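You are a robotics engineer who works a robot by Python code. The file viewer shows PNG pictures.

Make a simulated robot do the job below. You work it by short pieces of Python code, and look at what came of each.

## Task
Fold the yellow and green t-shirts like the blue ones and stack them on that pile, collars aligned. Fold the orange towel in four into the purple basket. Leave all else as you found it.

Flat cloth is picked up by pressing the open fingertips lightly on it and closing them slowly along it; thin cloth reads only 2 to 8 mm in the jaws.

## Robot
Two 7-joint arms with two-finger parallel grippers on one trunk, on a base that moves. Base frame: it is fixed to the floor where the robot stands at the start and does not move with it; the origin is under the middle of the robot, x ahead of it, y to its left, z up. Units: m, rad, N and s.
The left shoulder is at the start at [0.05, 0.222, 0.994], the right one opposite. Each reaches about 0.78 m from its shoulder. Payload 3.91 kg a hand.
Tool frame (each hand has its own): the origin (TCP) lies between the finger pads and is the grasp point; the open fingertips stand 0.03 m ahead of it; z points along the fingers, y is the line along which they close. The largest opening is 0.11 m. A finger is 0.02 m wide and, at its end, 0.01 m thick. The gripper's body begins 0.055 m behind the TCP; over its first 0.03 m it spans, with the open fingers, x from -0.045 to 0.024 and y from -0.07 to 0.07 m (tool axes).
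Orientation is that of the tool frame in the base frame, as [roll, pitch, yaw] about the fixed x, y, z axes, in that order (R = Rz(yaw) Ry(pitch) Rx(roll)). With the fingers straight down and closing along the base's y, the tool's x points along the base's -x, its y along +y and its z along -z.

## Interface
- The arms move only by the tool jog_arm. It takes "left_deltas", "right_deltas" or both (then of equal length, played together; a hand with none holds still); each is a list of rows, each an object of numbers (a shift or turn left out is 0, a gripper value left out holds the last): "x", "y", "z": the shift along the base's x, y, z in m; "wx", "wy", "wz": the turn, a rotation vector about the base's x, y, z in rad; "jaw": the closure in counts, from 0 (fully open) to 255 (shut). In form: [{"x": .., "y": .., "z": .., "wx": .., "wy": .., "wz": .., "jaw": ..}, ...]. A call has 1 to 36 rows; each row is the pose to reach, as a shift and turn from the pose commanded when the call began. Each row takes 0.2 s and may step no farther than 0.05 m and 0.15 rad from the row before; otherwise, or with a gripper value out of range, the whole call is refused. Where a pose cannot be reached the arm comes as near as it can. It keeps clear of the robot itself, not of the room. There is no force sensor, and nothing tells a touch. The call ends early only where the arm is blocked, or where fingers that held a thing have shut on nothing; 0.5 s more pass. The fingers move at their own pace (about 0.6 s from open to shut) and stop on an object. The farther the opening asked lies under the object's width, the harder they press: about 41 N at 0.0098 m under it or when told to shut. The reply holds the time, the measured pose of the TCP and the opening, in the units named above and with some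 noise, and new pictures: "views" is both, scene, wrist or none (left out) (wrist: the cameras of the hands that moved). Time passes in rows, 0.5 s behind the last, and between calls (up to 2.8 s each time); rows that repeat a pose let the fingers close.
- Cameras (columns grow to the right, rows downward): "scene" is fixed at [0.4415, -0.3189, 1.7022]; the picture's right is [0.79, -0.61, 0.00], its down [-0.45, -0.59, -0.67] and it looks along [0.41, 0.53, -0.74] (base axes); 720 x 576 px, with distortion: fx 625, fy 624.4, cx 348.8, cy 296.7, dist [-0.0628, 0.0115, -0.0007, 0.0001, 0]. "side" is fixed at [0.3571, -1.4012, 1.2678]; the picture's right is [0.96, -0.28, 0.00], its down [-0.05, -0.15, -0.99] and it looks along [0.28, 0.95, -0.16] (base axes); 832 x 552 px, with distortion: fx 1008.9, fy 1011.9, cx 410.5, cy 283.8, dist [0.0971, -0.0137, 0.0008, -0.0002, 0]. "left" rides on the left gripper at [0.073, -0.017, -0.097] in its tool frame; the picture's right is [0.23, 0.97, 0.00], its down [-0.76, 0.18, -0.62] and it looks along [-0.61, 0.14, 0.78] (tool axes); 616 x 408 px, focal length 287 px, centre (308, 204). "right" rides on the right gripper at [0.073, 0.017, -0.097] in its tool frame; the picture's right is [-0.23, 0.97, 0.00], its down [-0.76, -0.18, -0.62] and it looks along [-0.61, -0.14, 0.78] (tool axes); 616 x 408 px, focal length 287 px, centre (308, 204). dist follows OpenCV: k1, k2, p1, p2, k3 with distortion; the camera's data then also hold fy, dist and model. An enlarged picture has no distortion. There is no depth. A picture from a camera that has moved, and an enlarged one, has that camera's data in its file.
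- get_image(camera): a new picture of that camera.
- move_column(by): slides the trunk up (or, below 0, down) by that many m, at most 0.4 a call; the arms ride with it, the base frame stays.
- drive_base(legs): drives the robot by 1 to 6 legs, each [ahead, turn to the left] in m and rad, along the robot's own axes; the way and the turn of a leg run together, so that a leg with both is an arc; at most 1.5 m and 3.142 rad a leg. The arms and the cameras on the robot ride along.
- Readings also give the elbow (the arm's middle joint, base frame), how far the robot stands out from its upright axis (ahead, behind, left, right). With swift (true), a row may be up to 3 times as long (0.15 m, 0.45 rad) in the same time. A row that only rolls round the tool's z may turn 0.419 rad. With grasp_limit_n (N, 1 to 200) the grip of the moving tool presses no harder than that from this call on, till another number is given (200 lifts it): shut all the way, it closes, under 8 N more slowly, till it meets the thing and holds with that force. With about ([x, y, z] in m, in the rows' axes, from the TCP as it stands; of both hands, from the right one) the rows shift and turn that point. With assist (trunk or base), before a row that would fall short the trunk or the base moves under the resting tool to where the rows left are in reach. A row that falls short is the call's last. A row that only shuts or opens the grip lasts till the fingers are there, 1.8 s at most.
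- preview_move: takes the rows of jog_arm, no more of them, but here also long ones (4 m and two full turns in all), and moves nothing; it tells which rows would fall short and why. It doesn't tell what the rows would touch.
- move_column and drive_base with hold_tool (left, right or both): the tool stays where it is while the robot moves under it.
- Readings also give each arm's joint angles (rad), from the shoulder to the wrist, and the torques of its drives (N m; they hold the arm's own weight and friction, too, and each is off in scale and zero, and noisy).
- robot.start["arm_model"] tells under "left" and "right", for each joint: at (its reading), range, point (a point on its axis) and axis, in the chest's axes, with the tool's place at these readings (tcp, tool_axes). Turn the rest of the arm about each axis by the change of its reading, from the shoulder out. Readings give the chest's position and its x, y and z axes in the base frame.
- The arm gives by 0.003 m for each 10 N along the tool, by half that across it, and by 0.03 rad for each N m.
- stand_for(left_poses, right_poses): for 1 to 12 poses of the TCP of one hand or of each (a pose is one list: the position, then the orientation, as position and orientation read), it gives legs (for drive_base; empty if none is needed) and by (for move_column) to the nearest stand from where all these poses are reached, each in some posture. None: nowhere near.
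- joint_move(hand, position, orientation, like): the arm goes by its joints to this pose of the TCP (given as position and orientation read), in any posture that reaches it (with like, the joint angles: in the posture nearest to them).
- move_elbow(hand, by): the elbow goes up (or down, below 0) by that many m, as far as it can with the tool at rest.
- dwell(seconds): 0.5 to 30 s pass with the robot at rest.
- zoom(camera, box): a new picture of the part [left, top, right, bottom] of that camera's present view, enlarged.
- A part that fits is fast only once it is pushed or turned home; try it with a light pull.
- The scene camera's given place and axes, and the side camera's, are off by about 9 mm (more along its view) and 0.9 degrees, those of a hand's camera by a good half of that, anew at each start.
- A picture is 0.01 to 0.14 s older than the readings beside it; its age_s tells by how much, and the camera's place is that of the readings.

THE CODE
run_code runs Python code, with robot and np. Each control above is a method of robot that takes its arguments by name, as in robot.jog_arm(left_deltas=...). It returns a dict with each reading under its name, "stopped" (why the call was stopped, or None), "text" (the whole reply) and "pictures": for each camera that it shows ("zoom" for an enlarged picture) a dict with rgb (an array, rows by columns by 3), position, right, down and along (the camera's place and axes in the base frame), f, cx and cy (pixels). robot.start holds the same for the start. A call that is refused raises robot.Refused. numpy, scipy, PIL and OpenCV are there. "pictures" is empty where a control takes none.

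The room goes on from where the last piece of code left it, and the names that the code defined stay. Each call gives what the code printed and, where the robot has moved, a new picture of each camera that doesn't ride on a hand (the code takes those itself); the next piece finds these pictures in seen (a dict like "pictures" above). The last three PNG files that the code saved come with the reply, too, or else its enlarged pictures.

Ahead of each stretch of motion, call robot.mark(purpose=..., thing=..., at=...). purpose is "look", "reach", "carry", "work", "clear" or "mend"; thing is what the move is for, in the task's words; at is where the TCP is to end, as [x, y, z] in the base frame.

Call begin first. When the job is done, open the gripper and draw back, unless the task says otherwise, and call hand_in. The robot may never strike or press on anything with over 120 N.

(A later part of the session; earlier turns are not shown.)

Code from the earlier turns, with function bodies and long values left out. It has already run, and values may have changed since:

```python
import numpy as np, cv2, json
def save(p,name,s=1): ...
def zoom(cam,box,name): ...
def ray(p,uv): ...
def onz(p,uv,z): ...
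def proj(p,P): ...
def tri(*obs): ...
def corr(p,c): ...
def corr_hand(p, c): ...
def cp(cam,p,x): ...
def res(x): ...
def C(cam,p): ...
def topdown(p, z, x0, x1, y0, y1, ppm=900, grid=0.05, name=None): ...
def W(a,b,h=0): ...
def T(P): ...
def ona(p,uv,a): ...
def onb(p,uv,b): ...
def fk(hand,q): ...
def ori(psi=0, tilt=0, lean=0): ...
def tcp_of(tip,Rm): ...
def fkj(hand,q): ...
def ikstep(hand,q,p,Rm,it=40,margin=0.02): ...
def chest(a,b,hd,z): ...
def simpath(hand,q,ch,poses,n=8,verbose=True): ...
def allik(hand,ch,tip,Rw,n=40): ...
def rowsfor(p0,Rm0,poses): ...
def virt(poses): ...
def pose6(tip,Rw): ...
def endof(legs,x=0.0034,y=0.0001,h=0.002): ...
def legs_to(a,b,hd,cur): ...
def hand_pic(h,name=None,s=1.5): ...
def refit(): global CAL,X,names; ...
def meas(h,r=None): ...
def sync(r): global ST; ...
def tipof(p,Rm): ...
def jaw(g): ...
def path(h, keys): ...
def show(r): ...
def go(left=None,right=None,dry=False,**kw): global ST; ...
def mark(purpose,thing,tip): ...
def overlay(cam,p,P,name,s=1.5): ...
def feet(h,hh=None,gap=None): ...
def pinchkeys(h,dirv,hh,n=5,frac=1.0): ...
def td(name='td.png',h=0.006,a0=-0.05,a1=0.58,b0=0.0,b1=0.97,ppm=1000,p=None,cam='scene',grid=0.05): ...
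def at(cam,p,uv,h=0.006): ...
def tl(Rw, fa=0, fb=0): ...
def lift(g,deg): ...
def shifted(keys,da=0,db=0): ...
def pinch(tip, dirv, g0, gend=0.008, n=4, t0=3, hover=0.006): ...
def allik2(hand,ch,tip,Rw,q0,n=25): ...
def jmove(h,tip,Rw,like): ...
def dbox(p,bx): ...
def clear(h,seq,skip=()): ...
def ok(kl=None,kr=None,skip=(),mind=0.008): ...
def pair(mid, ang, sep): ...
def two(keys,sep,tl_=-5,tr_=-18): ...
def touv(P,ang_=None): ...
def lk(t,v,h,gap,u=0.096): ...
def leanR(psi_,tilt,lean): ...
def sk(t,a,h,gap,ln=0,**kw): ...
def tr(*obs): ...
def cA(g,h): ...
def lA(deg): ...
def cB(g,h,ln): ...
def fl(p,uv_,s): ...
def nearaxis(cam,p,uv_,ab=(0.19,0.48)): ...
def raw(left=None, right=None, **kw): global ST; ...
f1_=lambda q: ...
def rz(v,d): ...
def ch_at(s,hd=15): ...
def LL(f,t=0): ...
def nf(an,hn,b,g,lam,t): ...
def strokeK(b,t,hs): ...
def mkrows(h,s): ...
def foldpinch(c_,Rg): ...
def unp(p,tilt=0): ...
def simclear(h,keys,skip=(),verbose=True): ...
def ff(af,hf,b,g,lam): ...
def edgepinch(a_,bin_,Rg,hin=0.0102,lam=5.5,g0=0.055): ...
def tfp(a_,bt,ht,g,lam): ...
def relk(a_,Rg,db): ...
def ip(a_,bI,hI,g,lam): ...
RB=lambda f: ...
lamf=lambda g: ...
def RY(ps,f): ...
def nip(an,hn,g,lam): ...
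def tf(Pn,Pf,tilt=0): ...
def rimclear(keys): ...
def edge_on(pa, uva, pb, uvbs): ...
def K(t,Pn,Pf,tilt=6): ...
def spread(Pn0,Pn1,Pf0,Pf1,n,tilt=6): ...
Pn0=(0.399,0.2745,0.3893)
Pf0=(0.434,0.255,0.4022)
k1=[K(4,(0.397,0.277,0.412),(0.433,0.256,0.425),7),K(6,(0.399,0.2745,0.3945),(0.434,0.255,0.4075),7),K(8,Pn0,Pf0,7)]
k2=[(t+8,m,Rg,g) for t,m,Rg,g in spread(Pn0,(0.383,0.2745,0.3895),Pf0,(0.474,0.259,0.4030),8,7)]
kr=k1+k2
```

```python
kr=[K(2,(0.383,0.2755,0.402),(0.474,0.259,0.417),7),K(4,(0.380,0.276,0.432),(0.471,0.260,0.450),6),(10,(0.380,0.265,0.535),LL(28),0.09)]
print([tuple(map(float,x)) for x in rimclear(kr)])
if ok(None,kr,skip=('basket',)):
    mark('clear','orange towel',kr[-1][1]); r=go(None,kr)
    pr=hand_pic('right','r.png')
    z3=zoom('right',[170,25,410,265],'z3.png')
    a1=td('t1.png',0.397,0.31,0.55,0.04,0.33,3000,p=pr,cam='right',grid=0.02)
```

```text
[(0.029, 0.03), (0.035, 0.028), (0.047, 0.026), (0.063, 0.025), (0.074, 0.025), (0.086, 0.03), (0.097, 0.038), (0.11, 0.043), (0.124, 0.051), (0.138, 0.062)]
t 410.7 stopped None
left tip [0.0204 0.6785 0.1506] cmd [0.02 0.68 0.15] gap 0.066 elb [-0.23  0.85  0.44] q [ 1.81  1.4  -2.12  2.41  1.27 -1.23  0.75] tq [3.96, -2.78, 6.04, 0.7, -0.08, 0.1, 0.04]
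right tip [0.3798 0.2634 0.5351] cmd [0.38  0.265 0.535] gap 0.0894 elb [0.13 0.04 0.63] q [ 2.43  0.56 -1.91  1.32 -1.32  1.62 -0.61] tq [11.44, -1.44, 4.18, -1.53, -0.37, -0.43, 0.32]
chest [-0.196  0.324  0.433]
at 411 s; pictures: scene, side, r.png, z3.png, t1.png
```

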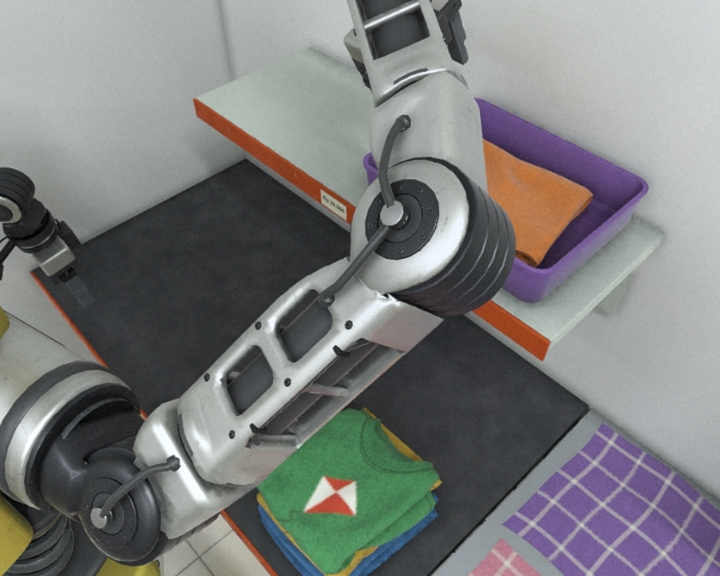

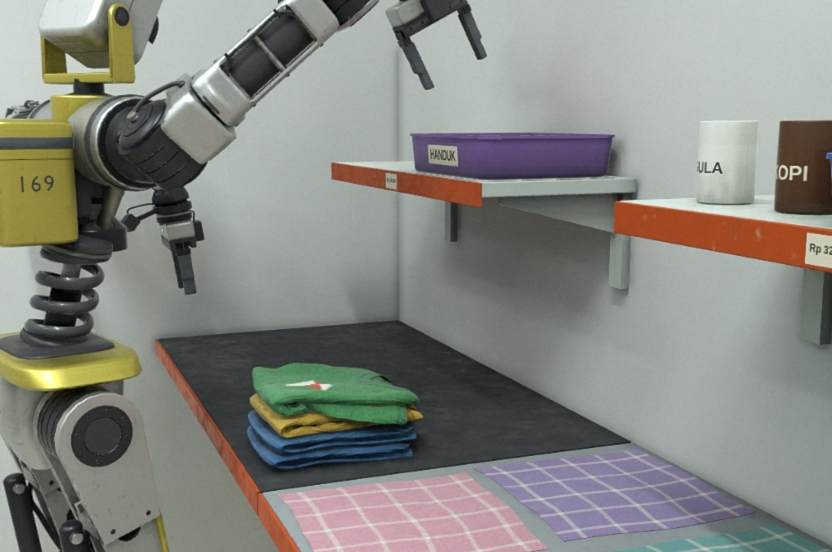

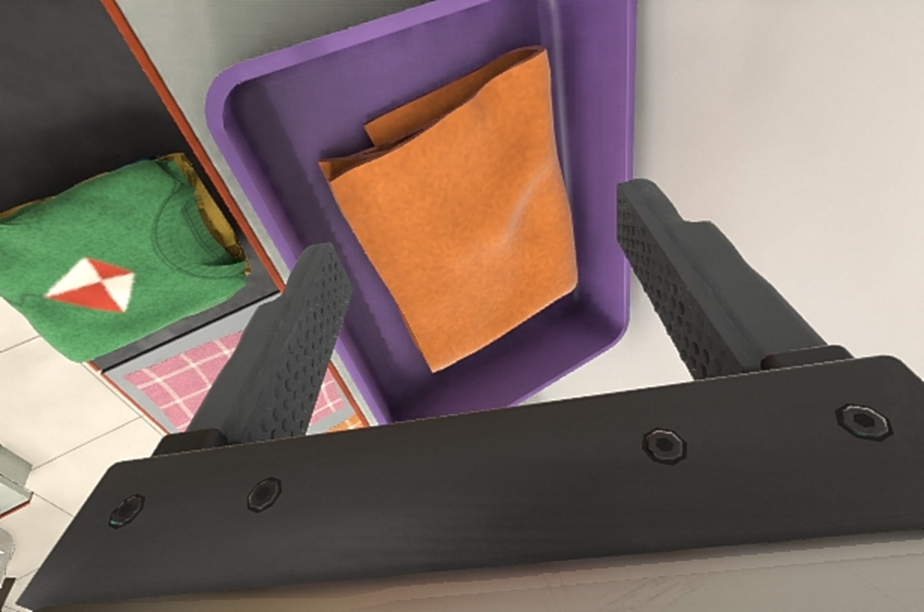

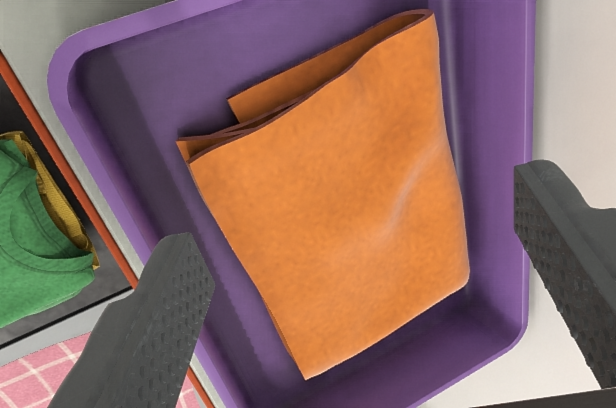

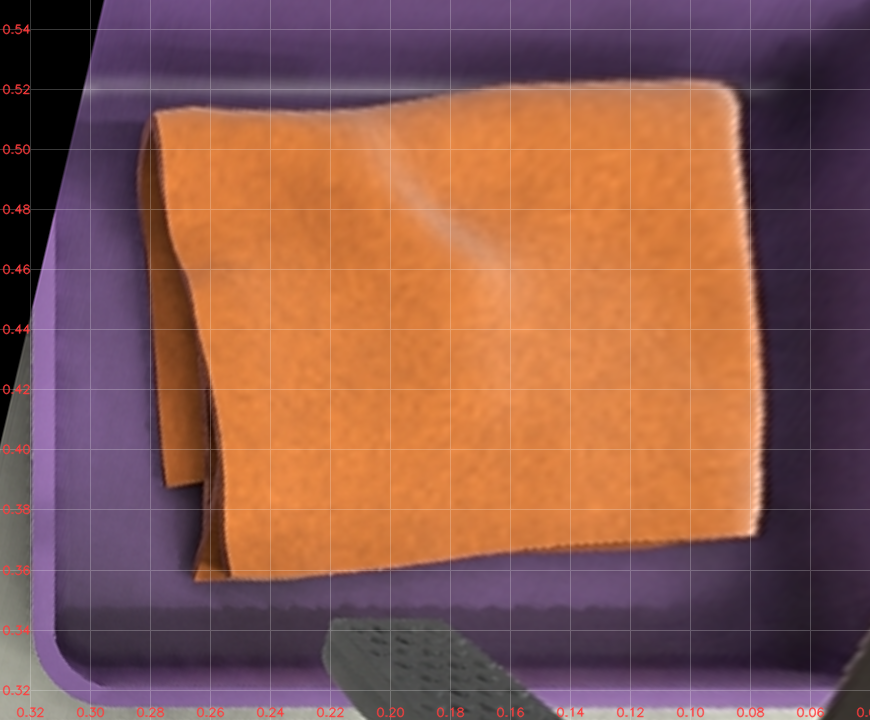

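```python
kr=[(5,(0.265,0.325,0.52),LL(31),0.10),(9,(0.19,0.40,0.43),LL(24),0.10),(15,(0.15,0.47,0.24),LL(10),0.10)]
simclear('right',kr)
if ok(None,kr):
    mark('clear','orange towel',kr[-1][1]); r=go(None,kr)
    z2=zoom('scene',[350,85,660,333],'z2.png')
    z4=zoom('scene',[235,395,461,576],'z4.png')
    z5=zoom('side',[225,335,445,481],'z5.png')
```

```text
5 [0.265 0.325 0.52 ] elb [0.1   0.046 0.653] er 0.0 q [ 2.55  0.51 -1.84  1.71 -1.24  1.62 -0.19]
9 [0.19 0.4  0.43] elb [0.114 0.113 0.655] er 0.0 q [ 2.46  0.3  -1.82  1.85 -1.16  1.48  0.14]
15 [0.15 0.47 0.24] elb [0.164 0.212 0.575] er 0.0 q [ 2.1   0.03 -1.99  1.8  -1.28  1.17  0.34]
{}
t 414.3 stopped None
left tip [0.0203 0.6784 0.1507] cmd [0.02 0.68 0.15] gap 0.066 elb [-0.23  0.85  0.44] q [ 1.82  1.4  -2.11  2.41  1.28 -1.24  0.75] tq [3.64, -2.64, 6.22, 0.66, -0.03, 0.12, 0.04]
right tip [0.1495 0.4688 0.2398] cmd [0.15 0.47 0.24] gap 0.1003 elb [0.16 0.21 0.57] q [ 2.09  0.03 -1.98  1.8  -1.28  1.17  0.35] tq [11.73, 4.11, 4.66, -1.07, -0.01, 0.06, 0.16]
chest [-0.196  0.324  0.432]
at 414 s; pictures: scene, side, z2.png, z4.png, z5.png
```

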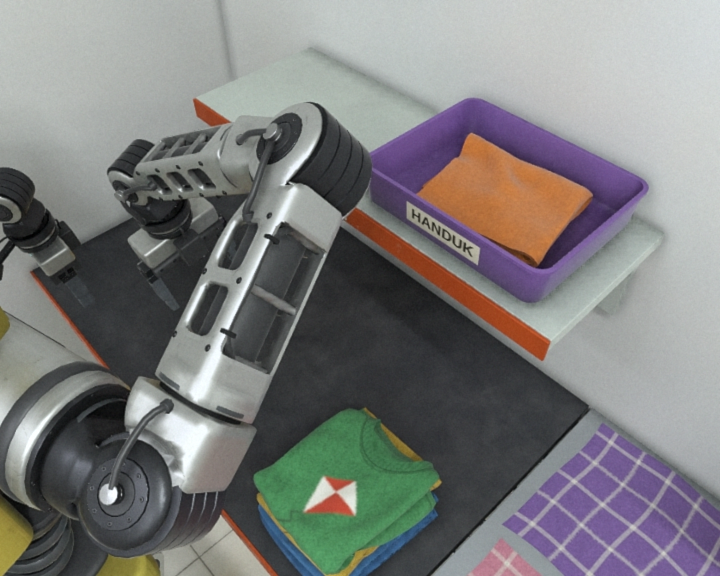

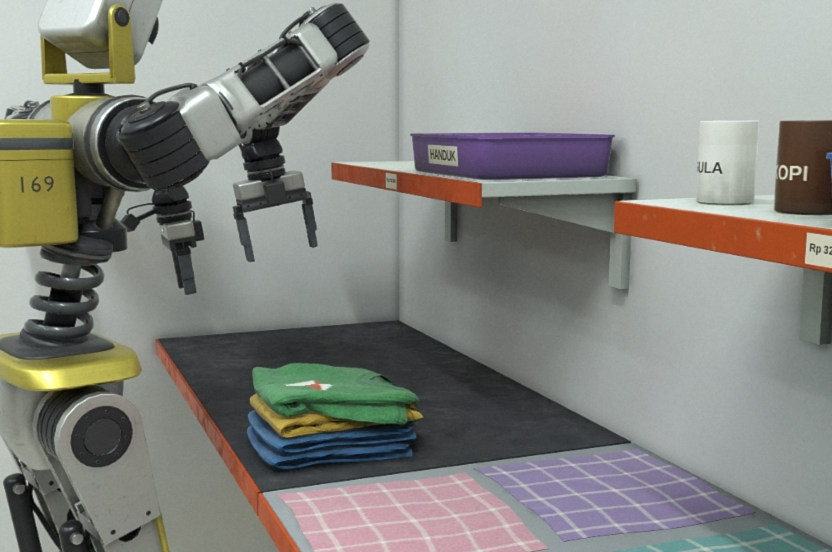

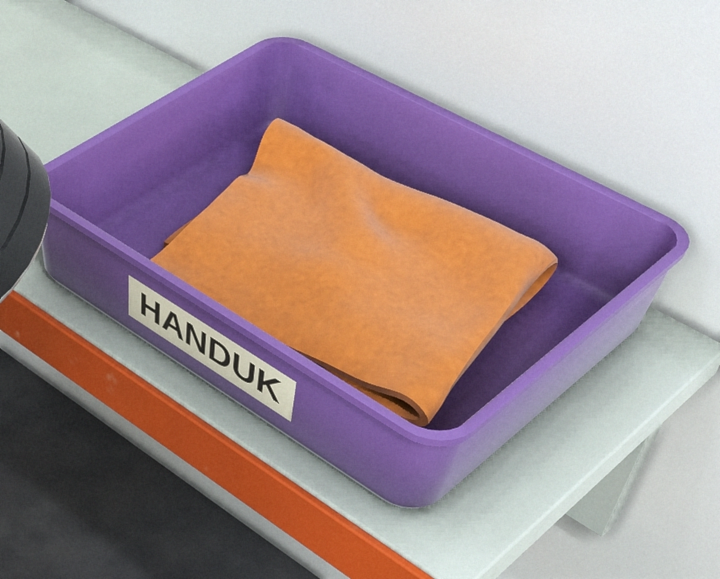

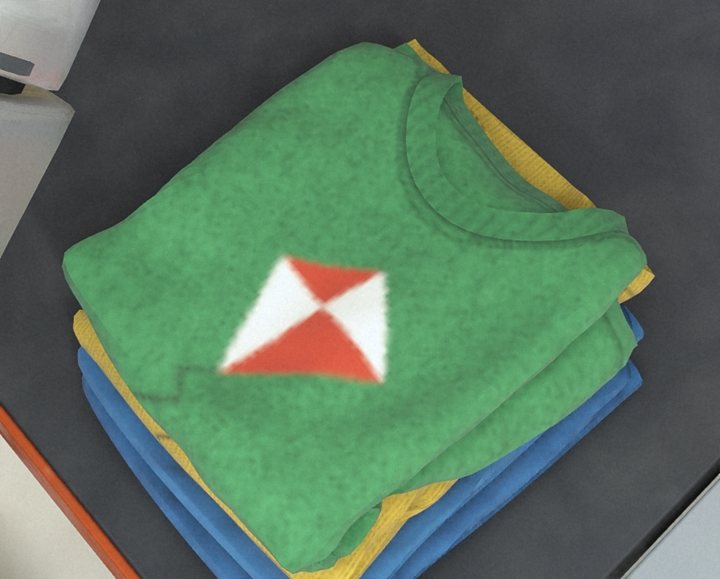

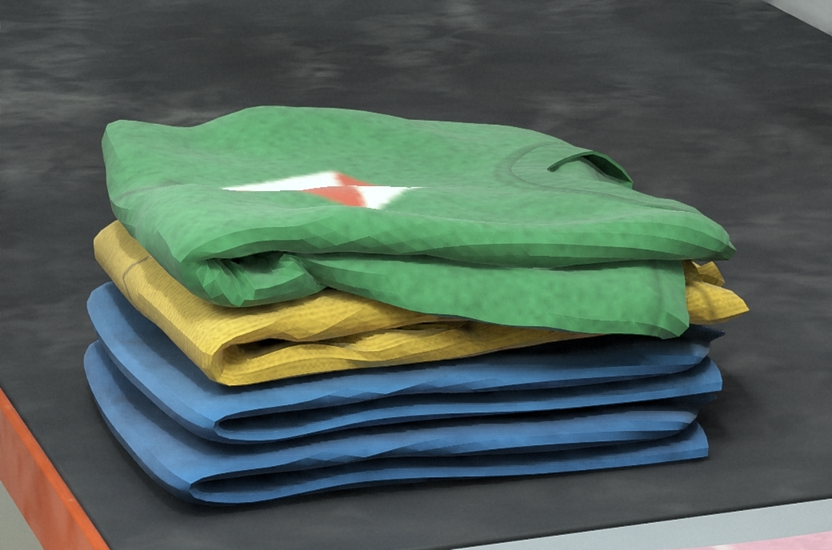

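```python
s0=robot.start['pictures']
for c in ('scene','side'):
    if c in s0:
        now=robot.get_image(camera=c)['pictures'][c]['rgb']
        save(np.hstack([s0[c]['rgb'],now]),'cmp_%s.png'%c)
```

```text
at 414 s; pictures: cmp_scene.png, cmp_side.png
```

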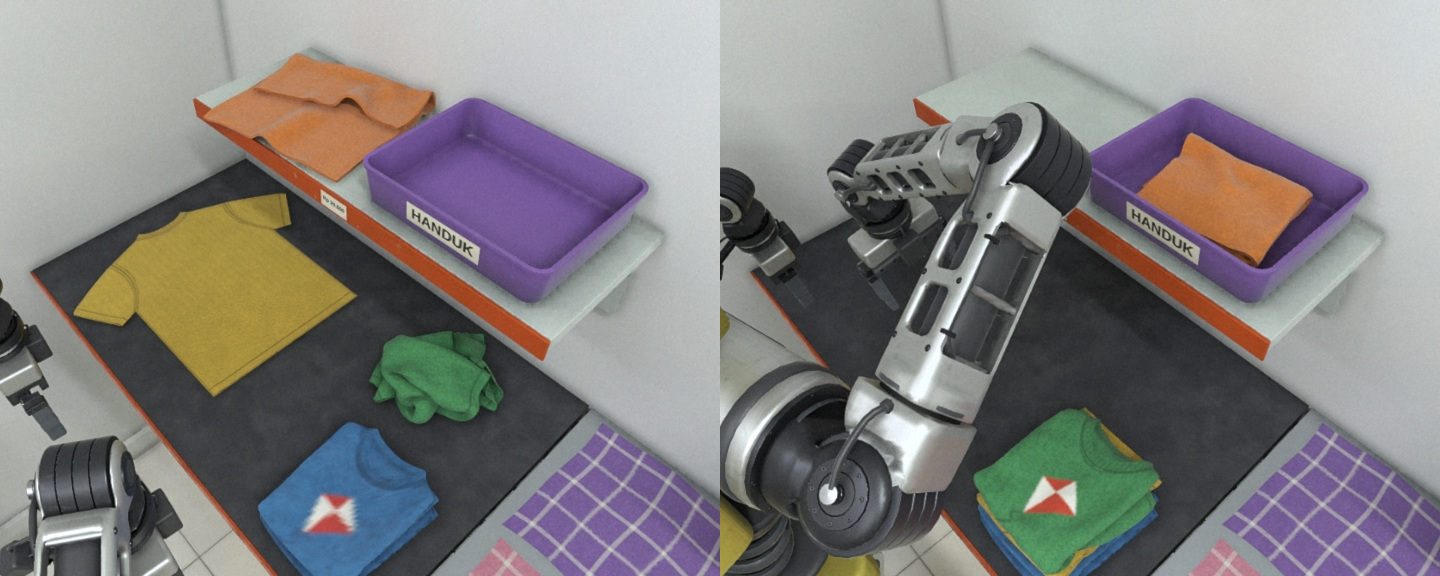

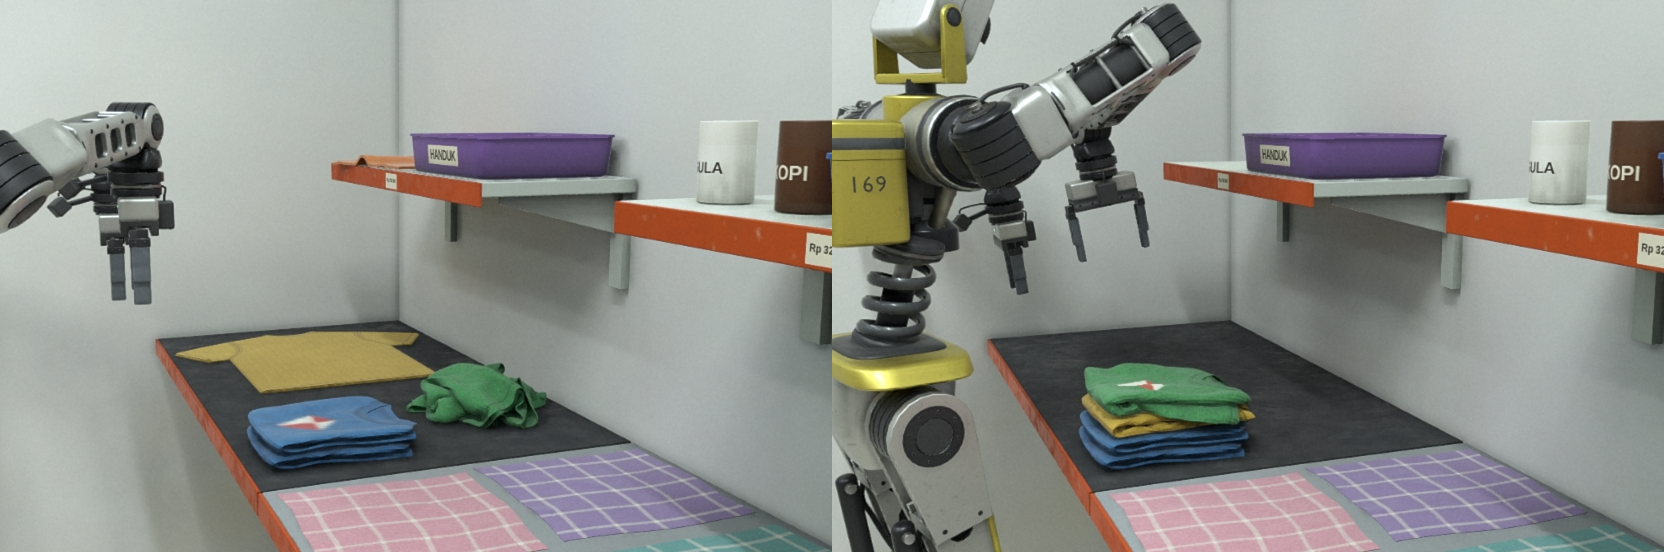

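Request:
hand_in()

```text
Handed in.
```

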